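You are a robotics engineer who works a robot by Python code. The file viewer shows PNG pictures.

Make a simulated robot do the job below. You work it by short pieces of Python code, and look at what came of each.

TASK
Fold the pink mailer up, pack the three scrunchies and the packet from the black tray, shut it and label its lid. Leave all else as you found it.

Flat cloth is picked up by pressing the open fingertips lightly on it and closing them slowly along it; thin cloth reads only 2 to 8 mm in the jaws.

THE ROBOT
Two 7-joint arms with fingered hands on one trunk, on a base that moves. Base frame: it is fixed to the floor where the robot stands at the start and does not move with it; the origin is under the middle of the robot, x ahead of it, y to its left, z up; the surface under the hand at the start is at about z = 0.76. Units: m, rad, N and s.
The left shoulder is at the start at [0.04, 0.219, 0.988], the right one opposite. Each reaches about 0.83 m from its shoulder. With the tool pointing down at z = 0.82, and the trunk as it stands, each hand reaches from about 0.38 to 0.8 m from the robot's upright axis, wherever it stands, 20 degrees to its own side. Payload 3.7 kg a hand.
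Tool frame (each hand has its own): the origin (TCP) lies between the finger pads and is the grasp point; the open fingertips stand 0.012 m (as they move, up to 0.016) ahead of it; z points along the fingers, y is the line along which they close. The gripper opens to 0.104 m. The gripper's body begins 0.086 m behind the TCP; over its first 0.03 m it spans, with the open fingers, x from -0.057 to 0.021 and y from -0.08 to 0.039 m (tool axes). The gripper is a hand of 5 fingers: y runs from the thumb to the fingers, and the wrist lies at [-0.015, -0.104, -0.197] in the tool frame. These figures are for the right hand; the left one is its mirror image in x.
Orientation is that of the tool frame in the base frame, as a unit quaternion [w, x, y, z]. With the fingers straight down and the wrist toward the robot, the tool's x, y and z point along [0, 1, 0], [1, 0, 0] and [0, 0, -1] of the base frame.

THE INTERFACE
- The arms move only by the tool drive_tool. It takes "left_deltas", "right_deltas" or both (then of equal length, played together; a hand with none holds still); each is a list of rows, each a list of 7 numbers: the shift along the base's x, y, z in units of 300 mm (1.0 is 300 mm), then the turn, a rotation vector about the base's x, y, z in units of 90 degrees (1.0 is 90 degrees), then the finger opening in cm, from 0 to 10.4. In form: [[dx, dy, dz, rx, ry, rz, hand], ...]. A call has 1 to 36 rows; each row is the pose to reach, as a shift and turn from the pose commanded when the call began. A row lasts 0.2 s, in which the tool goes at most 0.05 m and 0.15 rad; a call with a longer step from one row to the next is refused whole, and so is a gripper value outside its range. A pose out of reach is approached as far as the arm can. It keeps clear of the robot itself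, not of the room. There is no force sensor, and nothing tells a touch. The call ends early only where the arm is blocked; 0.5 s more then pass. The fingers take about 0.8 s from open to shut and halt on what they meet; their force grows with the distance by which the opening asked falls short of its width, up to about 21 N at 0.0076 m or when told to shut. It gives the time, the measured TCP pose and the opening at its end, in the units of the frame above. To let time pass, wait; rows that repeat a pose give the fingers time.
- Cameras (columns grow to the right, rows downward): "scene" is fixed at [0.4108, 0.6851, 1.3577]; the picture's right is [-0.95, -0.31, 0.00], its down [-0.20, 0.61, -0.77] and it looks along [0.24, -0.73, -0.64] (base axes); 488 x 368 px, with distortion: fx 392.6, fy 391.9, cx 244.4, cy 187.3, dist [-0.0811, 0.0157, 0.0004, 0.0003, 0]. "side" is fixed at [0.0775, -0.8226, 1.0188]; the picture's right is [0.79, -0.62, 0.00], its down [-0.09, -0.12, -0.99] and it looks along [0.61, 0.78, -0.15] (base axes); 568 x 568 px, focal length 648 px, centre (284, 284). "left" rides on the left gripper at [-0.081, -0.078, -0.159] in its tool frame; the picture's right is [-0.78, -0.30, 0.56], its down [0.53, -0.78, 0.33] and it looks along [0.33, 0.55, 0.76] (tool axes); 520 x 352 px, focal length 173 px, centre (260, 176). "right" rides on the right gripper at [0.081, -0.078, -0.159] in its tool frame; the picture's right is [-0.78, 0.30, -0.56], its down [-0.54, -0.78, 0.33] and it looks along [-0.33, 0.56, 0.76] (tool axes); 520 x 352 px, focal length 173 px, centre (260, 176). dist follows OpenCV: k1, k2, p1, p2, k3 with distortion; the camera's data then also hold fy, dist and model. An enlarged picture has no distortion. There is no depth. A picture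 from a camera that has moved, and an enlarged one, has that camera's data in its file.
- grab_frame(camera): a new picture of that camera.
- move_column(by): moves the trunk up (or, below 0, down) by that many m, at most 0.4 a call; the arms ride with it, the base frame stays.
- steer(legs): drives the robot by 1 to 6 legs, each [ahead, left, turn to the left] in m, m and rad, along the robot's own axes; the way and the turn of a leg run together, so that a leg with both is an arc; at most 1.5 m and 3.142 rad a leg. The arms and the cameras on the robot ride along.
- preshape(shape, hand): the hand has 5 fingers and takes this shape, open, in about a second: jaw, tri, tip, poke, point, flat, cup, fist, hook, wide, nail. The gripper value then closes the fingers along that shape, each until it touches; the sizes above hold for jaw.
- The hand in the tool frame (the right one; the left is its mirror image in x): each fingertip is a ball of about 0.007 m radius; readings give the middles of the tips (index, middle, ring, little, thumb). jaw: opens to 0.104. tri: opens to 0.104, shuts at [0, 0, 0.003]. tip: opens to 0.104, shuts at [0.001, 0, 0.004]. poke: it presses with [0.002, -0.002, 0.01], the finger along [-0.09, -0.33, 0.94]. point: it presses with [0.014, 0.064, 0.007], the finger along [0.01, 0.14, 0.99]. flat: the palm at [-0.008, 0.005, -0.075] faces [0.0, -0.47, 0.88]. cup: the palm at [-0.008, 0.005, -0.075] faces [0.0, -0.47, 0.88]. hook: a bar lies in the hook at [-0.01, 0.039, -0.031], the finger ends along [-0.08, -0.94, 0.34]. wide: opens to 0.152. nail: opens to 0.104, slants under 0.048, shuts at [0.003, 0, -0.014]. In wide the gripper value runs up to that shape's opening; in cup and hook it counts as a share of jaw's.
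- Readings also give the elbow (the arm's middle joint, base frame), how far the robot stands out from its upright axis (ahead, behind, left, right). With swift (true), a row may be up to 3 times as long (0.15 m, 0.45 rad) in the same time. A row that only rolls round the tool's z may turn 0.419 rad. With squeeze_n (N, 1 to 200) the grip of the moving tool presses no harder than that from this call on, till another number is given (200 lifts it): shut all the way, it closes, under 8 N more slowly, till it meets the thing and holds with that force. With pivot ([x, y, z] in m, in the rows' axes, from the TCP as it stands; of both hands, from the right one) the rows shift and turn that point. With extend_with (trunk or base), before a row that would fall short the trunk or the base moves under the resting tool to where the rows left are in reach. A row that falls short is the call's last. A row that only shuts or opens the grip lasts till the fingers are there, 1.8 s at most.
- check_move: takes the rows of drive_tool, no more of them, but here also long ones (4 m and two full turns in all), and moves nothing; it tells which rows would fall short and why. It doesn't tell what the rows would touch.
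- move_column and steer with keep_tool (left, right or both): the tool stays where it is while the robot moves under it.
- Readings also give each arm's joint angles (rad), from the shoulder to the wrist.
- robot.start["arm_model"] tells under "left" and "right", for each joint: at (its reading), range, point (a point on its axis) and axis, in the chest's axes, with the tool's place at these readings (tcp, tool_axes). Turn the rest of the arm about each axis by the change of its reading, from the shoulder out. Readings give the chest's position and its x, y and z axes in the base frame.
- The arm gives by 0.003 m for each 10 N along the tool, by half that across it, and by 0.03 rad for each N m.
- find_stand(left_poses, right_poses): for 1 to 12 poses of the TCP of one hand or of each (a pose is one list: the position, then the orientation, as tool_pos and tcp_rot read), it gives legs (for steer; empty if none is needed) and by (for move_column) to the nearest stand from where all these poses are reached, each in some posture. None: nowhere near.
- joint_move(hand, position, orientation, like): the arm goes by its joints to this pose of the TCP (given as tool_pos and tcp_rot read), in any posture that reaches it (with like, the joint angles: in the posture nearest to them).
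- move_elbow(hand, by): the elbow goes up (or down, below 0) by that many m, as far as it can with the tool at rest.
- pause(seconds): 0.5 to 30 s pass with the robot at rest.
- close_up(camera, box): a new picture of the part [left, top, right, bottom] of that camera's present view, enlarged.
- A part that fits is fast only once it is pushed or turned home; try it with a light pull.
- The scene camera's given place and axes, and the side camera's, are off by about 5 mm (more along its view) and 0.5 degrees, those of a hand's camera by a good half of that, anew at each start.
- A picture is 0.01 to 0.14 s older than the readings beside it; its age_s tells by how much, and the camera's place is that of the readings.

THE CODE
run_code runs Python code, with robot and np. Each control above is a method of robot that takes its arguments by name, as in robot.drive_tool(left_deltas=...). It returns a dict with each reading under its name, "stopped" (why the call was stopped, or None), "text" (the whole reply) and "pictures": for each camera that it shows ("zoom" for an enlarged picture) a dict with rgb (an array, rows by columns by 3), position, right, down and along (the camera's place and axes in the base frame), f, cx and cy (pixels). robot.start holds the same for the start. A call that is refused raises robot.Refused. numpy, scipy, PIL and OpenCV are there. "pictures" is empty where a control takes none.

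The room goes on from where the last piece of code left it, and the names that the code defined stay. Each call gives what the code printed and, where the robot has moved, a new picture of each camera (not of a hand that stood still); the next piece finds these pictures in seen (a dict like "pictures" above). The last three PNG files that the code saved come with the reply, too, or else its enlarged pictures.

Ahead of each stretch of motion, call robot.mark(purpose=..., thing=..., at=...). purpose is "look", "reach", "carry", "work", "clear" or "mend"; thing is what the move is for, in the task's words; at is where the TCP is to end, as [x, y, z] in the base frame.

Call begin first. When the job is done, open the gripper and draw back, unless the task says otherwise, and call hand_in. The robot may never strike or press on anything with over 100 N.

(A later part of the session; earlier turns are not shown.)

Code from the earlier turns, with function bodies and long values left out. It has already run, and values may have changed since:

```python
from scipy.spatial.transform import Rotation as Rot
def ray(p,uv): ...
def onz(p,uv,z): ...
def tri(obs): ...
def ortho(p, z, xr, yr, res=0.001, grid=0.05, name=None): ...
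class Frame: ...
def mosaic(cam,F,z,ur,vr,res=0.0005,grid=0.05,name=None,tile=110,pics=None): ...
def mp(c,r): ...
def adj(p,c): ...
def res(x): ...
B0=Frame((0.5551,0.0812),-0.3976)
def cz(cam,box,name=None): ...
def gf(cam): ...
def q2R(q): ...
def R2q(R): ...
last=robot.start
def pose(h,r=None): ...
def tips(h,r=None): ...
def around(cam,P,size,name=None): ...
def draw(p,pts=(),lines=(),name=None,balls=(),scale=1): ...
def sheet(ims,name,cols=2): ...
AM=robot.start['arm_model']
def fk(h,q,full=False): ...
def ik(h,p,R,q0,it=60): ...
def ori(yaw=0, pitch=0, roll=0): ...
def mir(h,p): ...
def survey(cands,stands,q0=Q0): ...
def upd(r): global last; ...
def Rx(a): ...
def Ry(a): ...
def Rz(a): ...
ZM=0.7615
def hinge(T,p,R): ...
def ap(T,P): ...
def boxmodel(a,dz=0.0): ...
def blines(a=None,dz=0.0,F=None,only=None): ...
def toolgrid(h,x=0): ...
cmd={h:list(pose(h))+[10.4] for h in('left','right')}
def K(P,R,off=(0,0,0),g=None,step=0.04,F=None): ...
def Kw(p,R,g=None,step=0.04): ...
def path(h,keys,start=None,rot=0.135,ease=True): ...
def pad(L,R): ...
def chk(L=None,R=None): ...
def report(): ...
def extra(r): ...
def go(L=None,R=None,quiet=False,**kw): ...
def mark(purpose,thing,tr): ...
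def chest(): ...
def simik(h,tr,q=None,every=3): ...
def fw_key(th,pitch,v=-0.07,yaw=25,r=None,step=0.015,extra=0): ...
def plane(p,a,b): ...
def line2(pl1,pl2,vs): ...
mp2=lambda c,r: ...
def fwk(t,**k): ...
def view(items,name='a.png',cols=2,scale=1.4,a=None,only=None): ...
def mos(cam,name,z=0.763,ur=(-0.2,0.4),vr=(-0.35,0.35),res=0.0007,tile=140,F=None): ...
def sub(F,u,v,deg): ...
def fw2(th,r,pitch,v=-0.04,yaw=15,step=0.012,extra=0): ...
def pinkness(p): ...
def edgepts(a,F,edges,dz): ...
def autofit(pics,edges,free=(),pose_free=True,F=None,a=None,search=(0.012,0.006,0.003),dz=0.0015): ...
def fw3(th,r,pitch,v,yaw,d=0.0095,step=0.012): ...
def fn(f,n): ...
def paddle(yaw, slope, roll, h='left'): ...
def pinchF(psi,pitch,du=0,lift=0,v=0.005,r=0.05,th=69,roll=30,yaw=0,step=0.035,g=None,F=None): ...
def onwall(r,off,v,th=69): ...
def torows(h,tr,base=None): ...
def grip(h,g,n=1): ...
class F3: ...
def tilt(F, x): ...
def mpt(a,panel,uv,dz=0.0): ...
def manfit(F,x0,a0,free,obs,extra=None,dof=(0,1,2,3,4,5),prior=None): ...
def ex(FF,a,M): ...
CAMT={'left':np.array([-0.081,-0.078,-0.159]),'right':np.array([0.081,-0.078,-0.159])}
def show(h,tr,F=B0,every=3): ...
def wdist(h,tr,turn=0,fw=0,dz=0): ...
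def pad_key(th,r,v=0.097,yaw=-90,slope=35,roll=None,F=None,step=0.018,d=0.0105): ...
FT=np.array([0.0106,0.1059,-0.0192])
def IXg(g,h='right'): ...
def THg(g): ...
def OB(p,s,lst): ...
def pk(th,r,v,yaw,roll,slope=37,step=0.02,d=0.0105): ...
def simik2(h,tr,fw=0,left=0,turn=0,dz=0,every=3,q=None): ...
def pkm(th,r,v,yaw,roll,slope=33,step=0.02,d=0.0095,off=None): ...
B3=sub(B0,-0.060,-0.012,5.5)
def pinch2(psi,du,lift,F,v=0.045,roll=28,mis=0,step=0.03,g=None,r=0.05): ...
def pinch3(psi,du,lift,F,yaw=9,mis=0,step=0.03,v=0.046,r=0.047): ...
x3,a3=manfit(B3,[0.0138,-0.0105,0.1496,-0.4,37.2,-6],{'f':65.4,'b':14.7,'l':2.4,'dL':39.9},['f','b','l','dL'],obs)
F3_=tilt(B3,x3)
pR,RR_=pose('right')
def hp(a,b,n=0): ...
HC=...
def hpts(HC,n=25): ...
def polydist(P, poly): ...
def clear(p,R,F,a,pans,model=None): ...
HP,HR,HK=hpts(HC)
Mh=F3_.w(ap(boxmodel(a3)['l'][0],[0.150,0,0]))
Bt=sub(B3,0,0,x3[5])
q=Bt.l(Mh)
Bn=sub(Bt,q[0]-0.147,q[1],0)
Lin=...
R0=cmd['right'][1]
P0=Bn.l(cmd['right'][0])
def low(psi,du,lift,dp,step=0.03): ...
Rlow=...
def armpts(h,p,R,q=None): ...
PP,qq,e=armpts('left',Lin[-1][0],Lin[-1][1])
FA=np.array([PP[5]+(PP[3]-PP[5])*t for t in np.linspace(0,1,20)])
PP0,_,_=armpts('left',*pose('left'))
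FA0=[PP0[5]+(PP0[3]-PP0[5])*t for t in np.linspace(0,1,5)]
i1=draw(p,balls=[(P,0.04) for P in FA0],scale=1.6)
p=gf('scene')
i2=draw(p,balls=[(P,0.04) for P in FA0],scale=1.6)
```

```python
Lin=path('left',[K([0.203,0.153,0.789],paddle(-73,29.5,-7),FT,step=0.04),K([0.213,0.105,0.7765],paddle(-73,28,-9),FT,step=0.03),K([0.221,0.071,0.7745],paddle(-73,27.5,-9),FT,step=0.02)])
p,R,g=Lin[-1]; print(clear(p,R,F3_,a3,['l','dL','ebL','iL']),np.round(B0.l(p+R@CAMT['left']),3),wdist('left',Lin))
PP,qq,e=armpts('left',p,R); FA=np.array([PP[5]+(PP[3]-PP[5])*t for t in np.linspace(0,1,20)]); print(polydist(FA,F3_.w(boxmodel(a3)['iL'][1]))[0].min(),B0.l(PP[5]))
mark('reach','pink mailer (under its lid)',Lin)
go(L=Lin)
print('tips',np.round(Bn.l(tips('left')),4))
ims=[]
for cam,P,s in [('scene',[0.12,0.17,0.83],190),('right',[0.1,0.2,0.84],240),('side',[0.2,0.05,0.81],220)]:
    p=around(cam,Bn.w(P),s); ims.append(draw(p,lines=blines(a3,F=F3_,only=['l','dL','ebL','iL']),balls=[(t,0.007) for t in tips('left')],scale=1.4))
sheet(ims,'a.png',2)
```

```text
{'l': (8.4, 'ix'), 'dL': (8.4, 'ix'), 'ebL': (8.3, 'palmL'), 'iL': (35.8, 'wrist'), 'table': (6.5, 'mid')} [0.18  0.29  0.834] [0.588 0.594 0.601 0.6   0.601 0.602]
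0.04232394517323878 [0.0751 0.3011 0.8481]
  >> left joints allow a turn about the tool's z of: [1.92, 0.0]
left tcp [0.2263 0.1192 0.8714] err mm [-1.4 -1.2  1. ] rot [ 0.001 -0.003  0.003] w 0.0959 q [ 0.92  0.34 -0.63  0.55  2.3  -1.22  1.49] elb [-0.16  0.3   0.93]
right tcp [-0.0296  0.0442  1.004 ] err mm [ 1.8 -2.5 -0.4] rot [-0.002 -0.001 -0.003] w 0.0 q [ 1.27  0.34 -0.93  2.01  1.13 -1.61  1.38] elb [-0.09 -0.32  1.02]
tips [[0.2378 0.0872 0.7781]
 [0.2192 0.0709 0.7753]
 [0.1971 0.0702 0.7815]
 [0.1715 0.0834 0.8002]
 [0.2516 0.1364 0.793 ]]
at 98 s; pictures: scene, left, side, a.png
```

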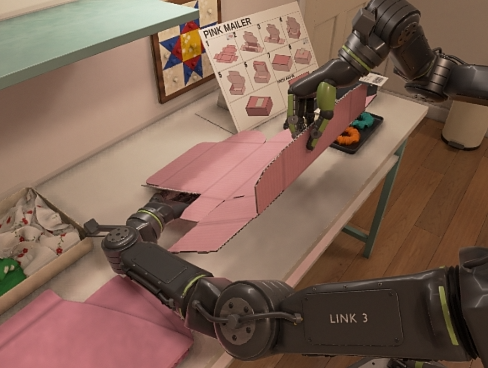

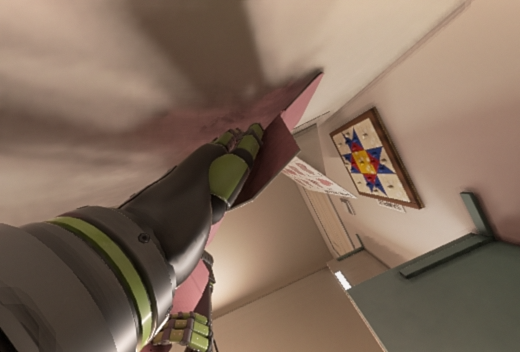

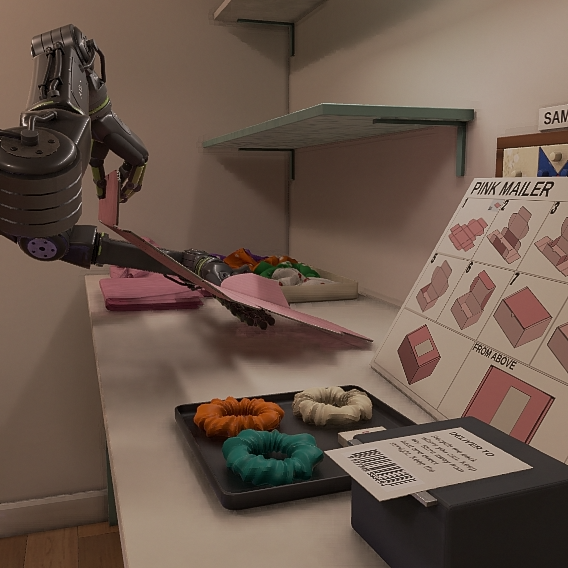

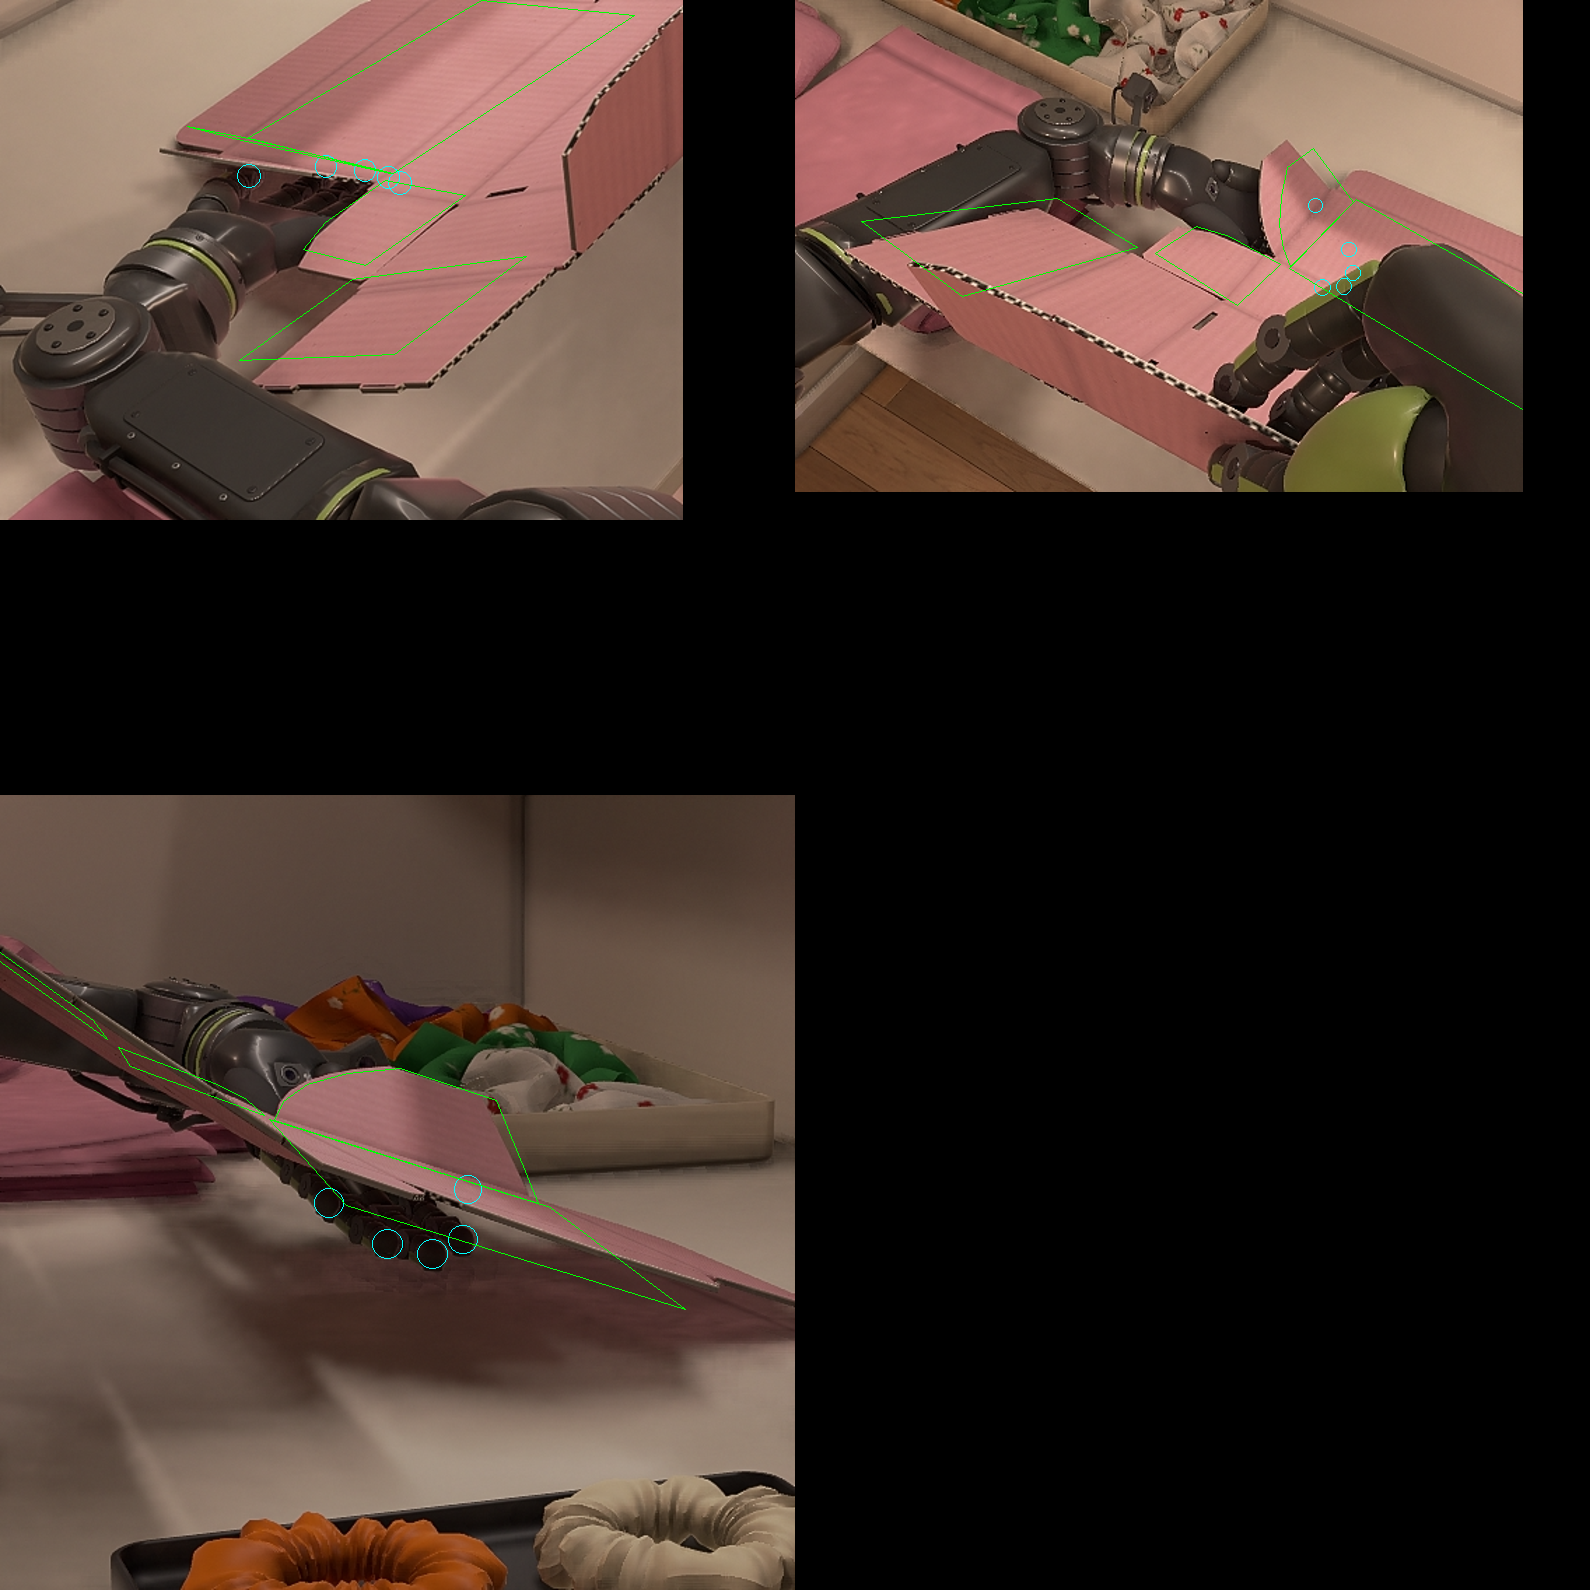

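```python
pa=around('scene',Bn.w([0.12,0.17,0.83]),190); pd_=around('right',Bn.w([0.1,0.2,0.84]),240); pb=around('side',Bn.w([0.14,-0.1,0.85]),330)
obs=OB(pa,1.4,[((160,151),'dL',(0.269,0.1735)),((300,267),'ebL',(0.1332,0.1887)),((353,280),'ebL',(0.079,0.1887)),((433,385),'iL',(-0.0707,0.2735)),((565,152),'efL',(-0.1332,0.1887)),((574,248),'efL',(-0.079,0.1887))])+\
OB(pd_,1.4,[((491,141),'dL',(0.269,0.1735)),((245,208),'iL',(0.0707,0.2735)),((50,250),'iL',(-0.0707,0.2735)),((115,265),'efL',(-0.1332,0.1887)),((347,256),'ebL',(0.079,0.1887))])
x4,a4=manfit(Bn,[0.02,0,0.15,0,38,5],{'f':65.4,'b':15,'l':2.4,'dL':39},['f','b','l','dL'],obs)
F4=tilt(Bn,x4)
sheet([draw(p,lines=blines(a4,F=F4),scale=1.4) for p in (pa,pd_,pb)]+[draw(pb,scale=1.4)],'a.png',2)
```

```text
x [ 0.0275  0.003   0.1522 -1.1891 35.7142  4.2089] {'f': 56.1, 'b': 10.7, 'l': 7.4, 'dL': 34.1} res mm [-0.4  0.7 -1.6  1.1  4.8 -0.6 -1.3 -0.2  1.5 -0.9 -1.4  1.6  0.7 -0.5 -0.4 -0.5  0.1  1.3  0.1 -1.2  0.5 -1.4]
at 98 s; pictures: a.png
```

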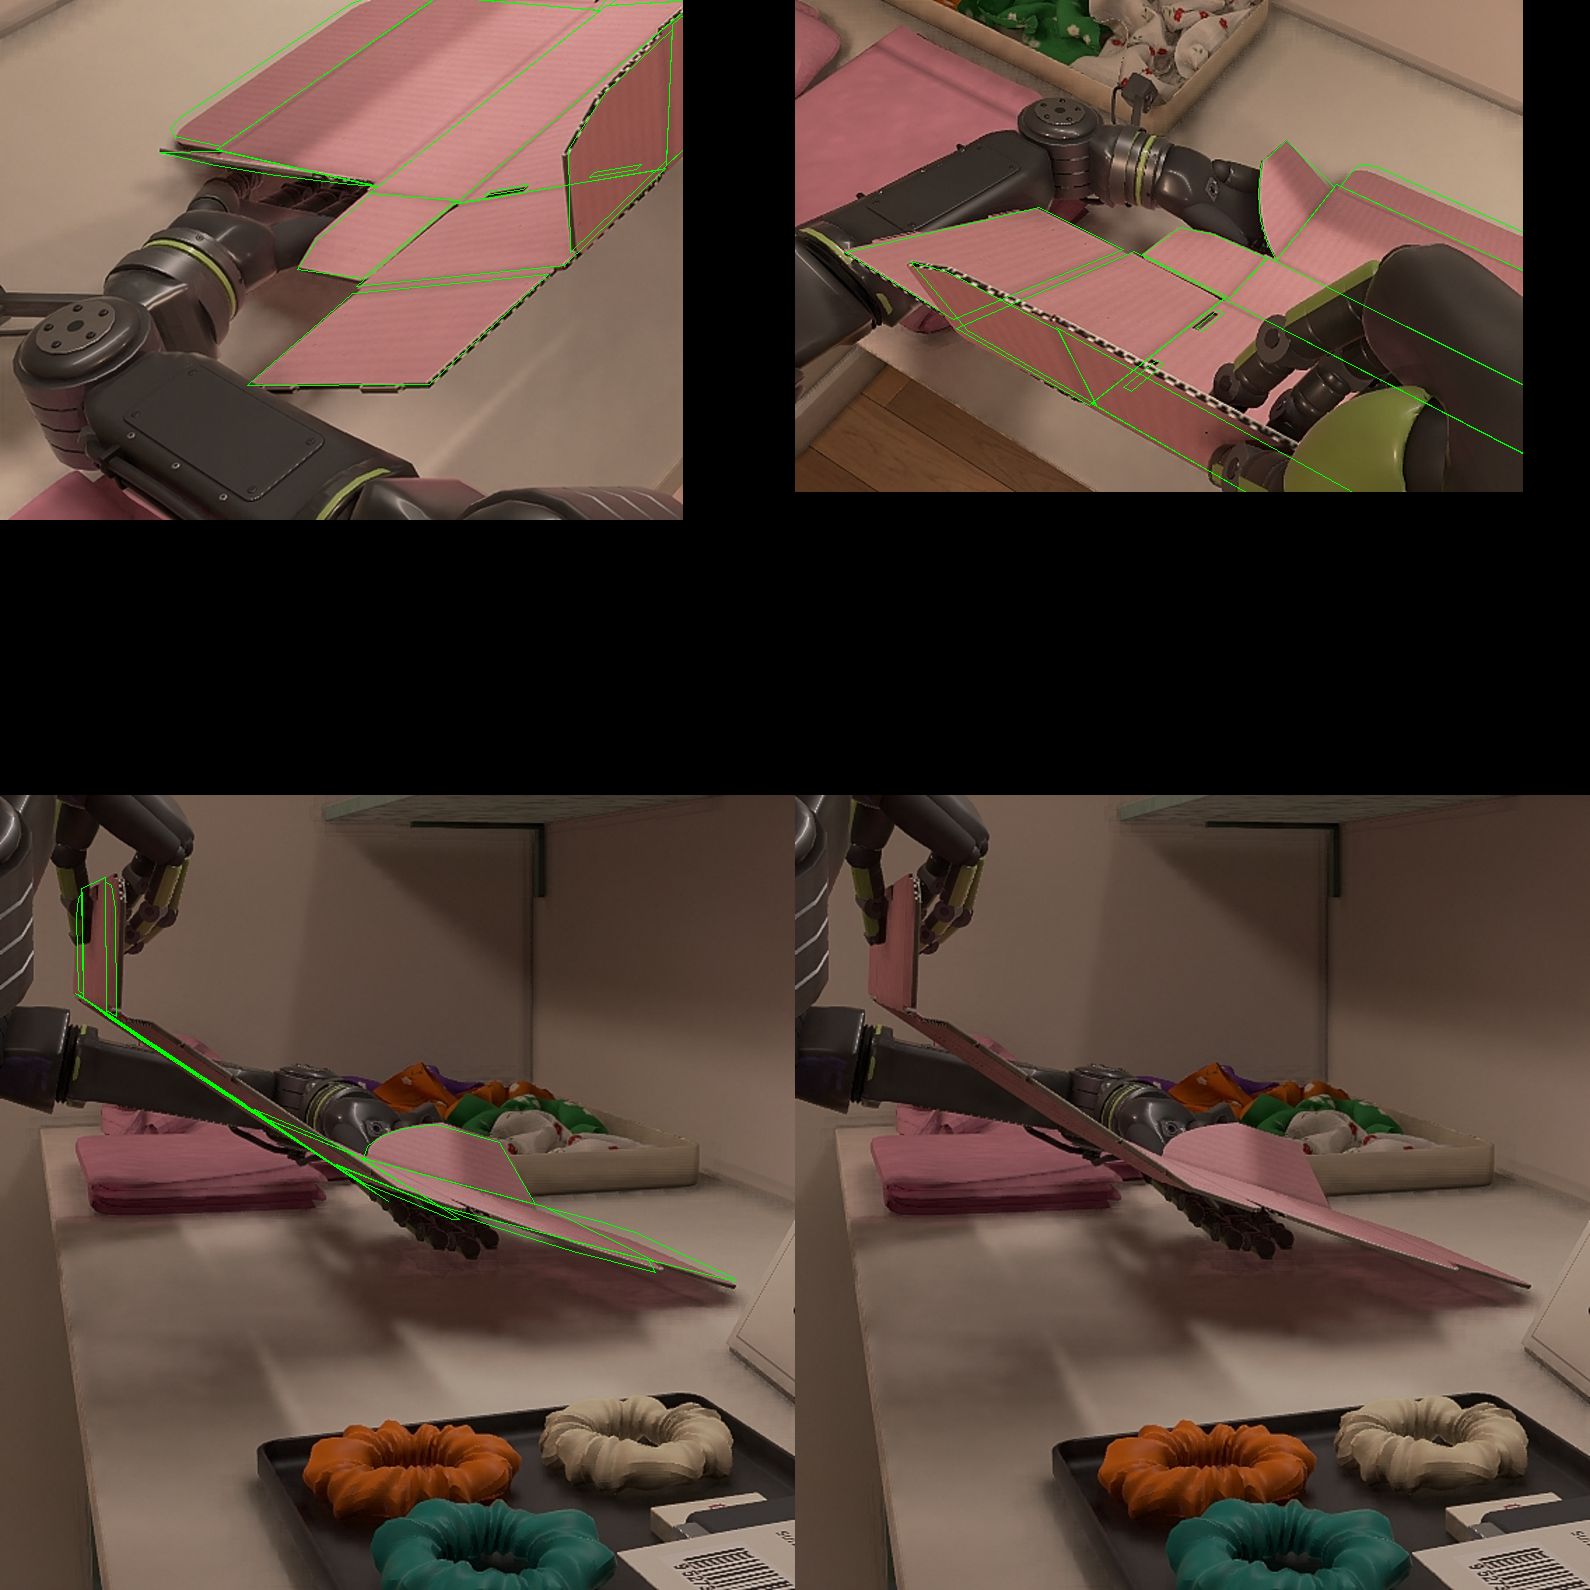

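```python
obs2=obs+OB(pb,1.4,[((735,491),'t',(0.363,-0.098)),((663,473),'dR',(0.269,-0.1735)),((466,413),'ebR',(0.1332,-0.1887)),((121,213),'efR',(-0.079,-0.1887))])
x4,a4=manfit(Bn,x4,{'f':65.4,'b':15,'l':2.4,'dL':39},['f','b','l','dL','efL','oL'],obs2,prior={'efL':5,'oL':3})
F4=tilt(Bn,x4)
pL,RL=pose('left'); print(clear(pL,RL,F4,a4,['l','dL','ebL','iL']))
E=np.array(last['left_elbow']); W=pL+RL@np.array([0.015,-0.104,-0.197]); FA=np.array([W+(E-W)*t for t in np.linspace(0,1,30)])
d,C=polydist(FA,F4.w(boxmodel(a4)['iL'][1])); print(d.min(),d.argmin(),B0.l(C[d.argmin()]),B0.l(FA[d.argmin()]))
for k in ['floor','l','ebL','iL','iR','t']:
    print(k,np.round(B0.l(F4.w(boxmodel(a4)[k][1][:-1])),3).tolist())
print('TCP in box',F4.R.T@(pose('right')[0]-F4.w([0,0,0])))
Pc=C[d.argmin()]
sheet([draw(around('scene',Pc,80),scale=1.4),draw(around('right',Pc,100),scale=1.4),draw(around('left',pL+RL@FT,160),scale=1.4),draw(pb,lines=blines(a4,F=F4),scale=1.2)],'a.png',2)
```

```text
x [ 0.0298  0.0028  0.1545 -2.1836 35.4096  4.4143] {'f': 56.4, 'b': 11.5, 'l': 3.8, 'dL': 37.0, 'efL': 0.4, 'oL': 0.9} res mm [-1.3  1.1 -2.1  0.4  5.  -0.7 -0.7 -0.5  1.4 -0.2 -1.   1.8  1.3 -0.5 -0.3 -0.9  0.4  1.7  0.4 -0.9  0.7 -1.3  0.4 -0.4 -1.4  0.6 -2.4 -0.4  2.3
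 -0.3]
{'l': (-2.0, 'thumb'), 'dL': (-2.8, 'thenar'), 'ebL': (4.1, 'palmL'), 'iL': (42.2, 'wrist'), 'table': (7.4, 'mid')}
0.03480370850810499 7 [0.0053 0.2615 0.8684] [0.0042 0.2963 0.8686]
floor [[-0.086, -0.137, 0.964], [-0.104, 0.101, 0.956], [0.02, 0.108, 0.868], [0.038, -0.13, 0.876]]
l [[0.105, -0.116, 0.845], [0.245, -0.107, 0.794], [0.229, 0.111, 0.787], [0.088, 0.102, 0.839]]
ebL [[0.023, 0.105, 0.867], [0.017, 0.177, 0.865], [0.067, 0.18, 0.843], [0.08, 0.156, 0.839], [0.086, 0.109, 0.839]]
iL [[-0.107, 0.183, 0.953], [-0.11, 0.255, 0.95], [0.005, 0.261, 0.868], [0.012, 0.189, 0.868]]
iR [[-0.078, -0.218, 0.965], [-0.07, -0.29, 0.965], [0.045, -0.284, 0.883], [0.042, -0.212, 0.88]]
t [[0.245, -0.102, 0.794], [0.292, -0.099, 0.776], [0.303, -0.092, 0.772], [0.308, -0.078, 0.769], [0.295, 0.091, 0.764], [0.289, 0.104, 0.766], [0.276, 0.11, 0.77], [0.229, 0.107, 0.787]]
TCP in box [-0.0967  0.0443  0.8025]
at 98 s; pictures: a.png
```

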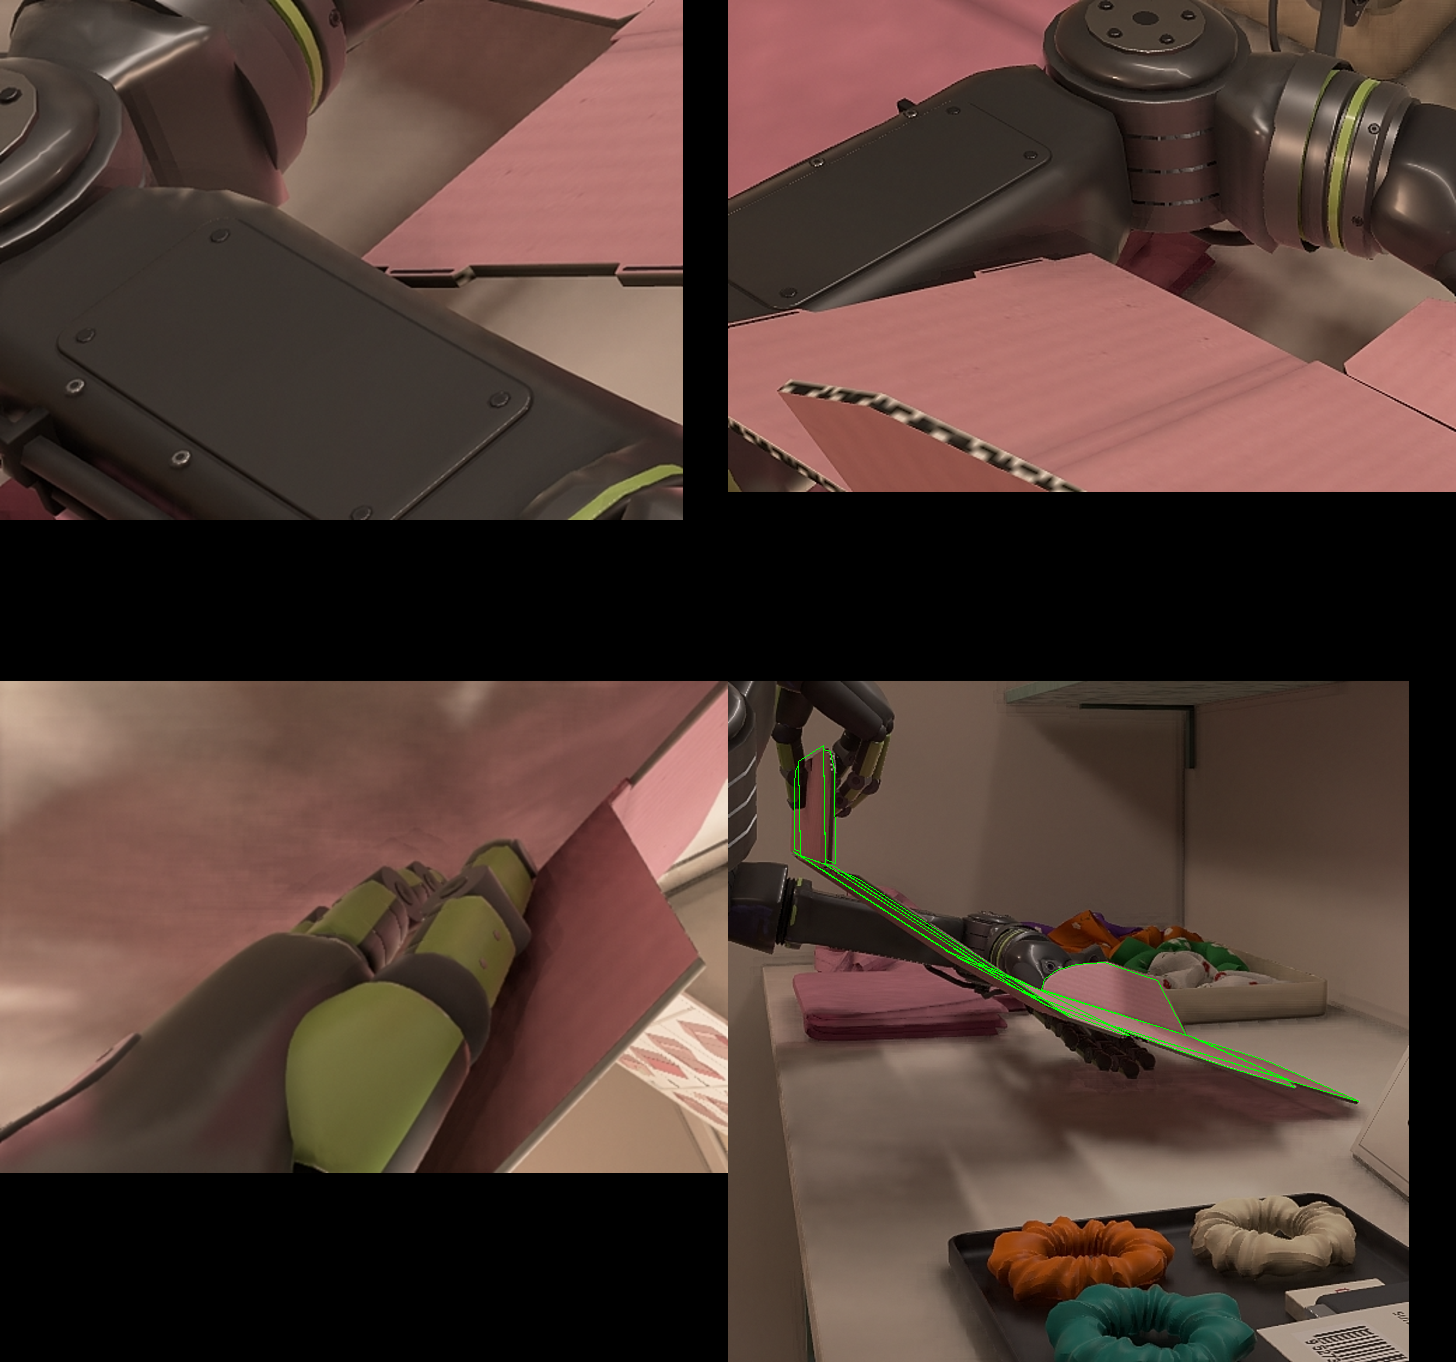

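```python
print(np.round(AM['left']['range'],2))
def swivel(h,p,R,q0,n=8,ds=0.12):
    c,Rc=chest(); out=[]
    for sg in(1,-1):
        q=q0.copy()
        for i in range(n):
            # null direction
            p0,R0_=fk(h,q)[:2]; J=np.zeros((6,7))
            for j in range(7):
                dq=q.copy(); dq[j]+=1e-5; p1,R1=fk(h,dq)[:2]; J[:3,j]=(p1-p0)/1e-5; J[3:,j]=Rot.from_matrix(R1@R0_.T).as_rotvec()/1e-5
            nl=np.linalg.svd(J)[2][-1]; nl*=np.sign(nl[2])*sg
            q,e,er=ik(h,Rc.T@(p-c),Rc.T@R,q+nl*ds*2,40); PP=fk(h,q,True)[2]@Rc.T+c
            print(sg,i,np.round(q,2),'%.4f'%e,'elb',np.round(B0.l(PP[3]),3))
swivel('left',pL,RL,np.array(last['left_joint angles']),n=6); print(B0.l(last['left_elbow']))
```

```text
[[-1.15  2.97]
 [-0.4   2.57]
 [-2.57  2.57]
 [ 0.03  2.51]
 [-2.86  2.86]
 [-2.01  2.01]
 [-3.    3.  ]]
1 0 [ 0.9   0.29 -0.45  0.54  2.12 -1.26  1.52] 0.0000 elb [-0.21   0.278  0.923]
1 1 [ 0.88  0.25 -0.27  0.54  1.94 -1.31  1.54] 0.0000 elb [-0.21   0.269  0.918]
1 2 [ 0.87  0.21 -0.11  0.54  1.78 -1.35  1.55] 0.0000 elb [-0.21   0.259  0.915]
1 3 [ 0.87  0.17  0.06  0.54  1.61 -1.4   1.56] 0.0000 elb [-0.209  0.248  0.914]
1 4 [ 0.88  0.12  0.21  0.54  1.46 -1.44  1.56] 0.0000 elb [-0.207  0.238  0.914]
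1 5 [ 0.89  0.08  0.37  0.54  1.3  -1.49  1.55] 0.0000 elb [-0.204  0.229  0.915]
-1 0 [ 0.94  0.36 -0.75  0.54  2.42 -1.2   1.46] 0.0000 elb [-0.208  0.293  0.934]
-1 1 [ 0.96  0.38 -0.86  0.54  2.53 -1.18  1.44] 0.0000 elb [-0.206  0.297  0.939]
-1 2 [ 0.98  0.39 -0.96  0.54  2.63 -1.17  1.41] 0.0000 elb [-0.205  0.3    0.943]
-1 3 [ 1.    0.4  -1.04  0.54  2.72 -1.16  1.39] 0.0000 elb [-0.203  0.303  0.947]
-1 4 [ 1.02  0.41 -1.11  0.54  2.79 -1.15  1.37] 0.0000 elb [-0.202  0.304  0.951]
-1 5 [ 1.02  0.41 -1.14  0.54  2.82 -1.15  1.36] 0.0000 elb [-0.202  0.305  0.952]
[-0.2128  0.287   0.9307]
at 98 s; pictures: none, as the robot has not moved
```

```python
Mh=F4.w(ap(boxmodel(a4)['l'][0],[0.200,0.11,0]))
Bt=sub(Bn,0,0,5.2); q=Bt.l(Mh); B=Bm=sub(Bt,q[0]-0.193,q[1]-0.11-0.003,0)
print('Bm in B0',B0.l(Bm.w([0,0,0])),np.degrees(Bm.th-B0.th),'TCP now',Bm.l(pose('right')[0]),'tips',np.round(Bm.l(tips('left')),3))
R0=cmd['right'][1]; P0=Bm.l(cmd['right'][0]); P0[1]=0.0445
def low(psi,du,lift,dp,step=0.03):
    a=np.radians(63.5+psi); P=np.array([-0.076+du-0.0458*np.cos(a),P0[1],ZM+lift+0.0458*np.sin(a)])
    return K(P,Ry(-dp)@Bm.R.T@R0,step=step)
def rest(p,R,du,lift,b=11,l=1):
    aa=dict(a4,b=b,l=l,f=66,dL=45,efL=0,oL=0)
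    for psi in np.arange(-15,45,0.25):
        Fx=tilt(Bm,[du-0.076+0.076*np.cos(np.radians(psi)),0,lift-0.076*np.sin(np.radians(psi)),0,psi,0])
        W=HP@R.T+p; M=boxmodel(aa); d,C=polydist(W,Fx.w(M['l'][1])); d=d-HR-0.0015
        if d.min()<0 or Fx.w(M['t'][1])[:,2].min()<0.7615: break
    c=C[d.argmin()]; T=M['l'][0]; cl=T[:3,:3].T@(Fx.R.T@(c-Fx.w([0,0,0]))-T[:3,3])
    return psi,Fx,aa,np.round(cl,3),np.round(Bm.l(c),3)
yaw0=-73-5.2
CP=hp(-0.05,0.015,0.008); cp0=Bm.l(cmd['left'][0]+cmd['left'][1]@CP); print(cp0)
keysL=[]
for (du,lift,ro,sl,dz) in [(0.030,0.165,-9,27.5,0),(0.010,0.128,-6,27.5,0),(-0.002,0.066,4,28,0),(-0.002,0.02,12,29,0.002),(-0.002,0.001,14,29.5,0.003)]:
    k=K(cp0+[0,0,dz],paddle(yaw0,sl,ro),CP); keysL.append(k)
    psi,Fx,aa,cl,c=rest(k['p'],k['R'],du,lift)
    print(du,lift,'psi',psi,'contact on lid',cl,'at',c,clear(k['p'],k['R'],Fx,aa,['l','dL','ebL','iL']),wdist('left',[[k['p'],k['R'],0]]))
print(np.round(B0.l(Bm.w(boxmodel({})['iR'][1])),3))
```

```text
Bm in B0 [-0.05   -0.0199  0.    ] 3.8580975285348025 TCP now [-0.038  0.051  1.004] tips [[0.232 0.07  0.778]
 [0.212 0.055 0.775]
 [0.19  0.056 0.782]
 [0.166 0.072 0.8  ]
 [0.25  0.117 0.793]]
[0.1926 0.091  0.8067]
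0.03 0.165 psi 29.75 contact on lid [ 0.221  0.109 -0.   ] at [0.223 0.109 0.806] {'l': (-0.8, 'ix'), 'dL': (-1.1, 'thumb'), 'ebL': (-5.5, 'palmL'), 'iL': (35.9, 'wrist'), 'table': (6.5, 'mid')} [0.601]
0.01 0.128 psi 20.5 contact on lid [0.167 0.109 0.   ] at [0.166 0.109 0.822] {'l': (-0.5, 'lit'), 'dL': (-0.5, 'lit'), 'ebL': (2.0, 'palmL'), 'iL': (48.5, 'wrist'), 'table': (7.1, 'mid')} [0.605]
-0.002 0.066 psi 6.5 contact on lid [0.169 0.109 0.   ] at [0.165 0.109 0.818] {'l': (-0.2, 'lit'), 'dL': (-0.2, 'lit'), 'ebL': (9.0, 'palmL'), 'iL': (68.7, 'wrist'), 'table': (9.1, 'mid')} [0.614]
-0.002 0.02 psi -3.75 contact on lid [0.171 0.109 0.   ] at [0.165 0.109 0.816] {'l': (-0.8, 'lit'), 'dL': (-0.8, 'lit'), 'ebL': (14.2, 'lit'), 'iL': (85.9, 'wrist'), 'table': (12.3, 'mid')} [0.619]
-0.002 0.001 psi -8.0 contact on lid [ 0.174  0.109 -0.   ] at [0.165 0.109 0.816] {'l': (-1.0, 'lit'), 'dL': (-1.0, 'lit'), 'ebL': (17.6, 'lit'), 'iL': (93.1, 'wrist'), 'table': (13.1, 'ring')} [0.619]
[[-0.11  -0.226  0.762]
 [-0.102 -0.298  0.762]
 [ 0.039 -0.288  0.762]
 [ 0.037 -0.216  0.762]
 [-0.11  -0.226  0.762]]
at 98 s; pictures: none, as the robot has not moved
```

```python
B=Bm=sub(Bm,-0.010,0,0); P0=Bm.l(cmd['right'][0]); P0[1]=0.0445
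for du,lift in [(0.034,0.197),(0.026,0.165),(0.010,0.128),(-0.001,0.066),(0.0,0.02),(0.001,0.0)]:
    psi,Fx,aa,cl,c=rest(cmd['left'][0],cmd['left'][1],du,lift)
    print(du,lift,'psi',psi,'contact on lid',cl,clear(cmd['left'][0],cmd['left'][1],Fx,aa,['l','dL','ebL']))
Rlow=path('right',[low(29,0.024,0.168,7,0.025),low(20,0.010,0.128,15),low(5,-0.001,0.064,28),low(-5,0.0,0.016,36,0.022),low(-9,0.001,0.0005,39,0.012)])
print(wdist('right',Rlow)); r=chk(R=Rlow)
if 'every row is in reach' in r['text']:
    mark('reach','pink mailer (elbow clear of its side flap)',cmd['left'][0])
    r=upd(robot.move_elbow(hand='left',by=0.02)); print(r.get('stopped'),'elbow',B0.l(last['left_elbow']),np.round(last['left_joint angles'],2)); report()
```

```text
0.034 0.197 psi 34.25 contact on lid [ 0.272  0.109 -0.   ] {'l': (0.4, 'thumb'), 'dL': (0.1, 'thumb'), 'ebL': (13.6, 'palmL'), 'table': (6.5, 'mid')}
0.026 0.165 psi 29.0 contact on lid [ 0.234  0.109 -0.   ] {'l': (-1.0, 'ix'), 'dL': (-1.0, 'ix'), 'ebL': (7.2, 'palmL'), 'table': (6.5, 'mid')}
0.01 0.128 psi 20.0 contact on lid [ 0.176  0.109 -0.   ] {'l': (-1.0, 'lit'), 'dL': (-1.0, 'lit'), 'ebL': (10.4, 'palmL'), 'table': (6.5, 'mid')}
-0.001 0.066 psi 5.5 contact on lid [ 0.176  0.109 -0.   ] {'l': (-0.4, 'lit'), 'dL': (-0.4, 'lit'), 'ebL': (13.0, 'palmL'), 'table': (6.5, 'mid')}
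0.0 0.02 psi -5.0 contact on lid [0.177 0.109 0.   ] {'l': (-0.0, 'lit'), 'dL': (-0.0, 'lit'), 'ebL': (15.1, 'palmL'), 'table': (6.5, 'mid')}
0.001 0.0 psi -9.25 contact on lid [0.179 0.109 0.   ] {'l': (-0.6, 'lit'), 'dL': (-0.6, 'lit'), 'ebL': (17.6, 'palmL'), 'table': (6.5, 'mid')}
[0.343 0.31  0.28  0.257 0.244 0.244 0.253 0.264 0.274 0.278]
10 rows; every row is in reach
right fingertips at the last pose, as now bent (base frame): [[0.415, 0.173, 0.801], [0.415, 0.15, 0.794], [0.412, 0.134, 0.791], [0.408, 0.116, 0.796], [0.404, 0.163, 0.792]]
None elbow [-0.2077  0.3063  0.9444] [ 1.    0.41 -1.04  0.56  2.72 -1.15  1.4 ]
left tcp [0.2341 0.1031 0.8721] err mm [-1.  -0.6  1.7] rot [ 0.001 -0.003  0.003] w 0.0959 q [ 1.    0.41 -1.04  0.56  2.72 -1.15  1.4 ] elb [-0.13  0.34  0.94]
right tcp [-0.0281  0.0514  1.004 ] err mm [ 1.5 -2.3 -0.4] rot [ 0.001 -0.001 -0.002] w 0.0 q [ 1.27  0.34 -0.92  2.01  1.13 -1.62  1.38] elb [-0.13 -0.31  1.02]
at 99 s; pictures: scene, side
```

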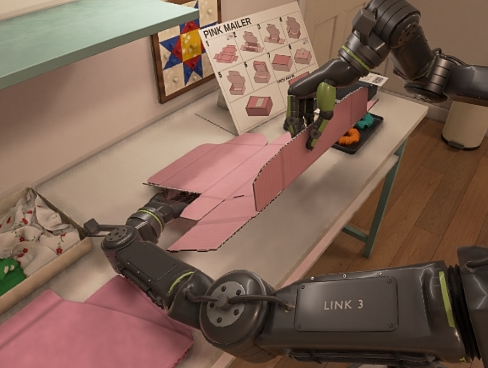

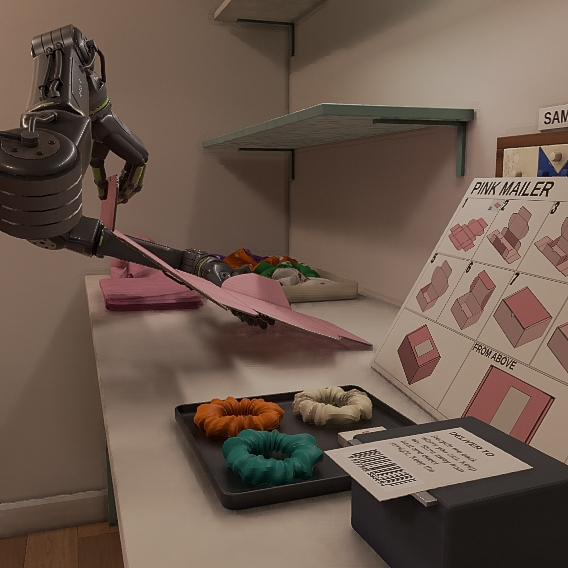

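```python
mark('carry','pink mailer',Rlow)
go(R=Rlow)
pa=around('scene',Bm.w([0.08,0.1,0.79]),230); pd_=around('right',Bm.w([0.08,0.15,0.79]),300); pb=around('side',Bm.w([0.12,-0.1,0.81]),330)
Fx=tilt(Bm,[0,0,0.012,0,-9,0]); aa=dict(a4,b=11,l=1,f=66,dL=45,efL=0,oL=0)
sheet([draw(p,lines=blines(aa,F=Fx),scale=1.4) for p in (pa,pd_,pb)],'a.png',2)
```

```text
>> right joints allow a turn about the tool's z of: [1.396, -3.665]
left tcp [0.2331 0.103  0.8715] err mm [-2.  -0.6  1.1] rot [ 0.001 -0.004  0.001] w 0.0959 q [ 1.    0.41 -1.04  0.55  2.71 -1.16  1.4 ] elb [-0.12  0.33  0.95]
right tcp [-0.1031  0.0437  0.8015] err mm [-1.5 -0.8  2.2] rot [ 0.001  0.003 -0.001] w 0.0 q [ 0.63  0.59 -1.56  2.35 -0.46 -1.2   1.57] elb [-0.26 -0.36  0.87]
at 101 s; pictures: scene, right, side, a.png
```

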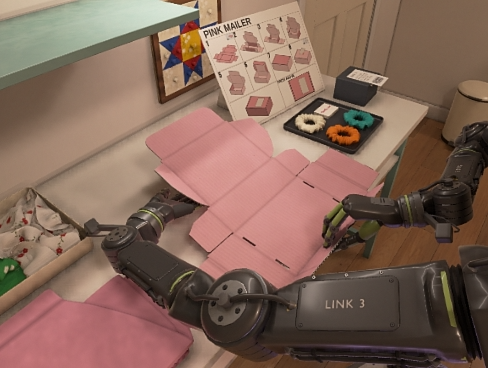

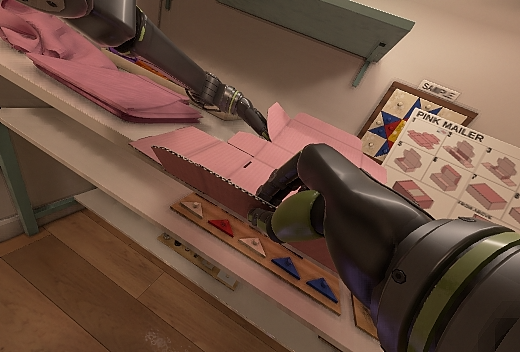

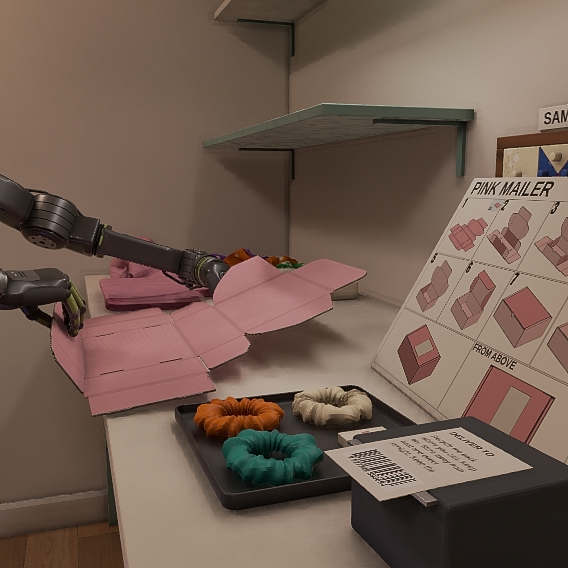

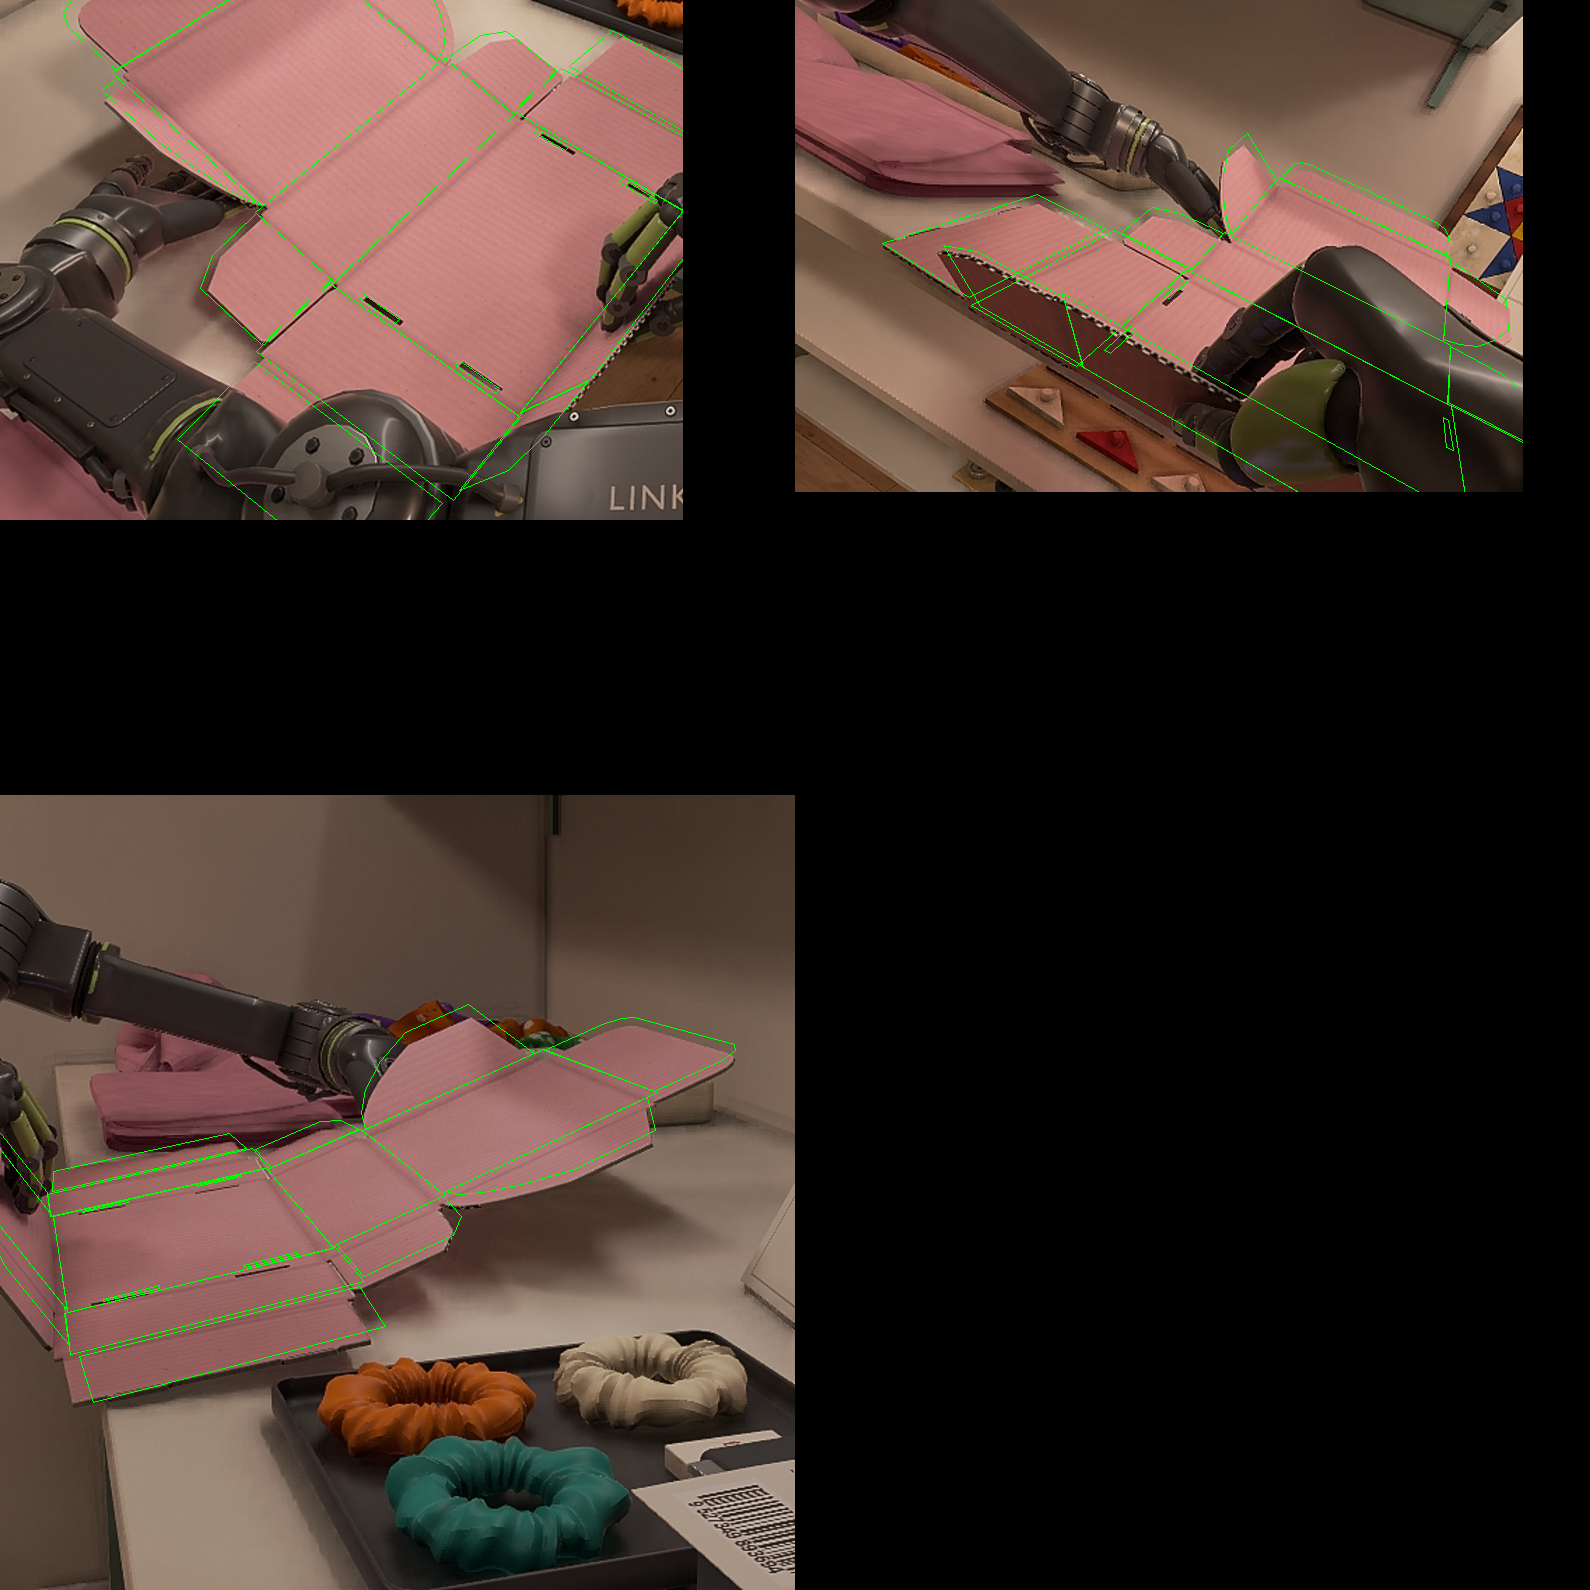

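```python
obs=OB(pa,1.4,[((201,290),'ebL',(0.1332,0.1887)),((264,344),'ebL',(0.079,0.1887)),((105,103),'dL',(0.269,0.1735))])+\
OB(pb,1.4,[((72,609),'iR',(-0.0707,-0.2735)),((370,548),'iR',(0.0707,-0.2735)),((654,351),'dR',(0.269,-0.1735)),((734,263),'t',(0.363,-0.098)),((471,223),'dL',(0.269,0.1735))])+\
OB(pd_,1.4,[((98,244),'iL',(-0.0707,0.2735)),((240,203),'iL',(0.0707,0.2735)),((450,145),'dL',(0.269,0.1735)),((145,255),'efL',(-0.1332,0.1887))])
x5,a5=manfit(Bm,[0,0,0.01,0,-8,0],{'f':66,'b':11,'l':1,'dL':39},['f','b','l','dL'],obs)
F5=tilt(Bm,x5); pL,RL=pose('left')
print(clear(pL,RL,F5,a5,['l','dL','ebL']))
M=boxmodel(a5); T=M['l'][0]
print('tips in lid coords',np.round([T[:3,:3].T@(F5.R.T@(t-F5.w([0,0,0]))-T[:3,3]) for t in tips('left')],3))
print(np.round(B0.l(F5.w(M['floor'][1])),3),np.round(B0.l(F5.w(M['iR'][1])),3))
print('right tips',np.round(Bm.l(tips('right')),3))
sheet([draw(p,lines=blines(a5,F=F5),scale=1.4) for p in (pa,pd_,pb)]+[draw(around('left',pL+RL@FT,200),lines=blines(a5,F=F5,only=['l','dL']),scale=1.4)],'a.png',2)
```

```text
x [-0.0023 -0.0017  0.0085 -0.0551 -6.9146 -1.1789] {'f': 59.4, 'b': 10.7, 'l': 4.9, 'dL': 39.0} res mm [ 1.5  1.5 -0.9  1.3 -0.2 -0.8  1.5  1.1  1.1 -0.8 -1.9 -1.3 -0.1  0.4  0.6  1.3 -3.7  0.2  5.8 -0.3  0.6  0.2 -1.1 -1.2]
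{'l': (-8.5, 'lit'), 'dL': (-8.6, 'lit'), 'ebL': (16.2, 'palmL'), 'table': (7.5, 'mid')}
tips in lid coords [[ 0.23   0.077 -0.058]
 [ 0.211  0.062 -0.053]
 [ 0.193  0.063 -0.039]
 [ 0.175  0.078 -0.016]
 [ 0.252  0.125 -0.051]]
[[-0.132 -0.145  0.761]
 [-0.143  0.093  0.761]
 [ 0.008  0.1    0.779]
 [ 0.019 -0.138  0.779]
 [-0.132 -0.145  0.761]] [[-0.126 -0.227  0.761]
 [-0.119 -0.299  0.762]
 [ 0.021 -0.292  0.779]
 [ 0.02  -0.22   0.779]
 [-0.126 -0.227  0.761]]
right tips [[-0.099  0.051  0.803]
 [-0.094  0.037  0.797]
 [-0.094  0.019  0.795]
 [-0.092  0.001  0.799]
 [-0.108  0.045  0.796]]
at 101 s; pictures: a.png
```

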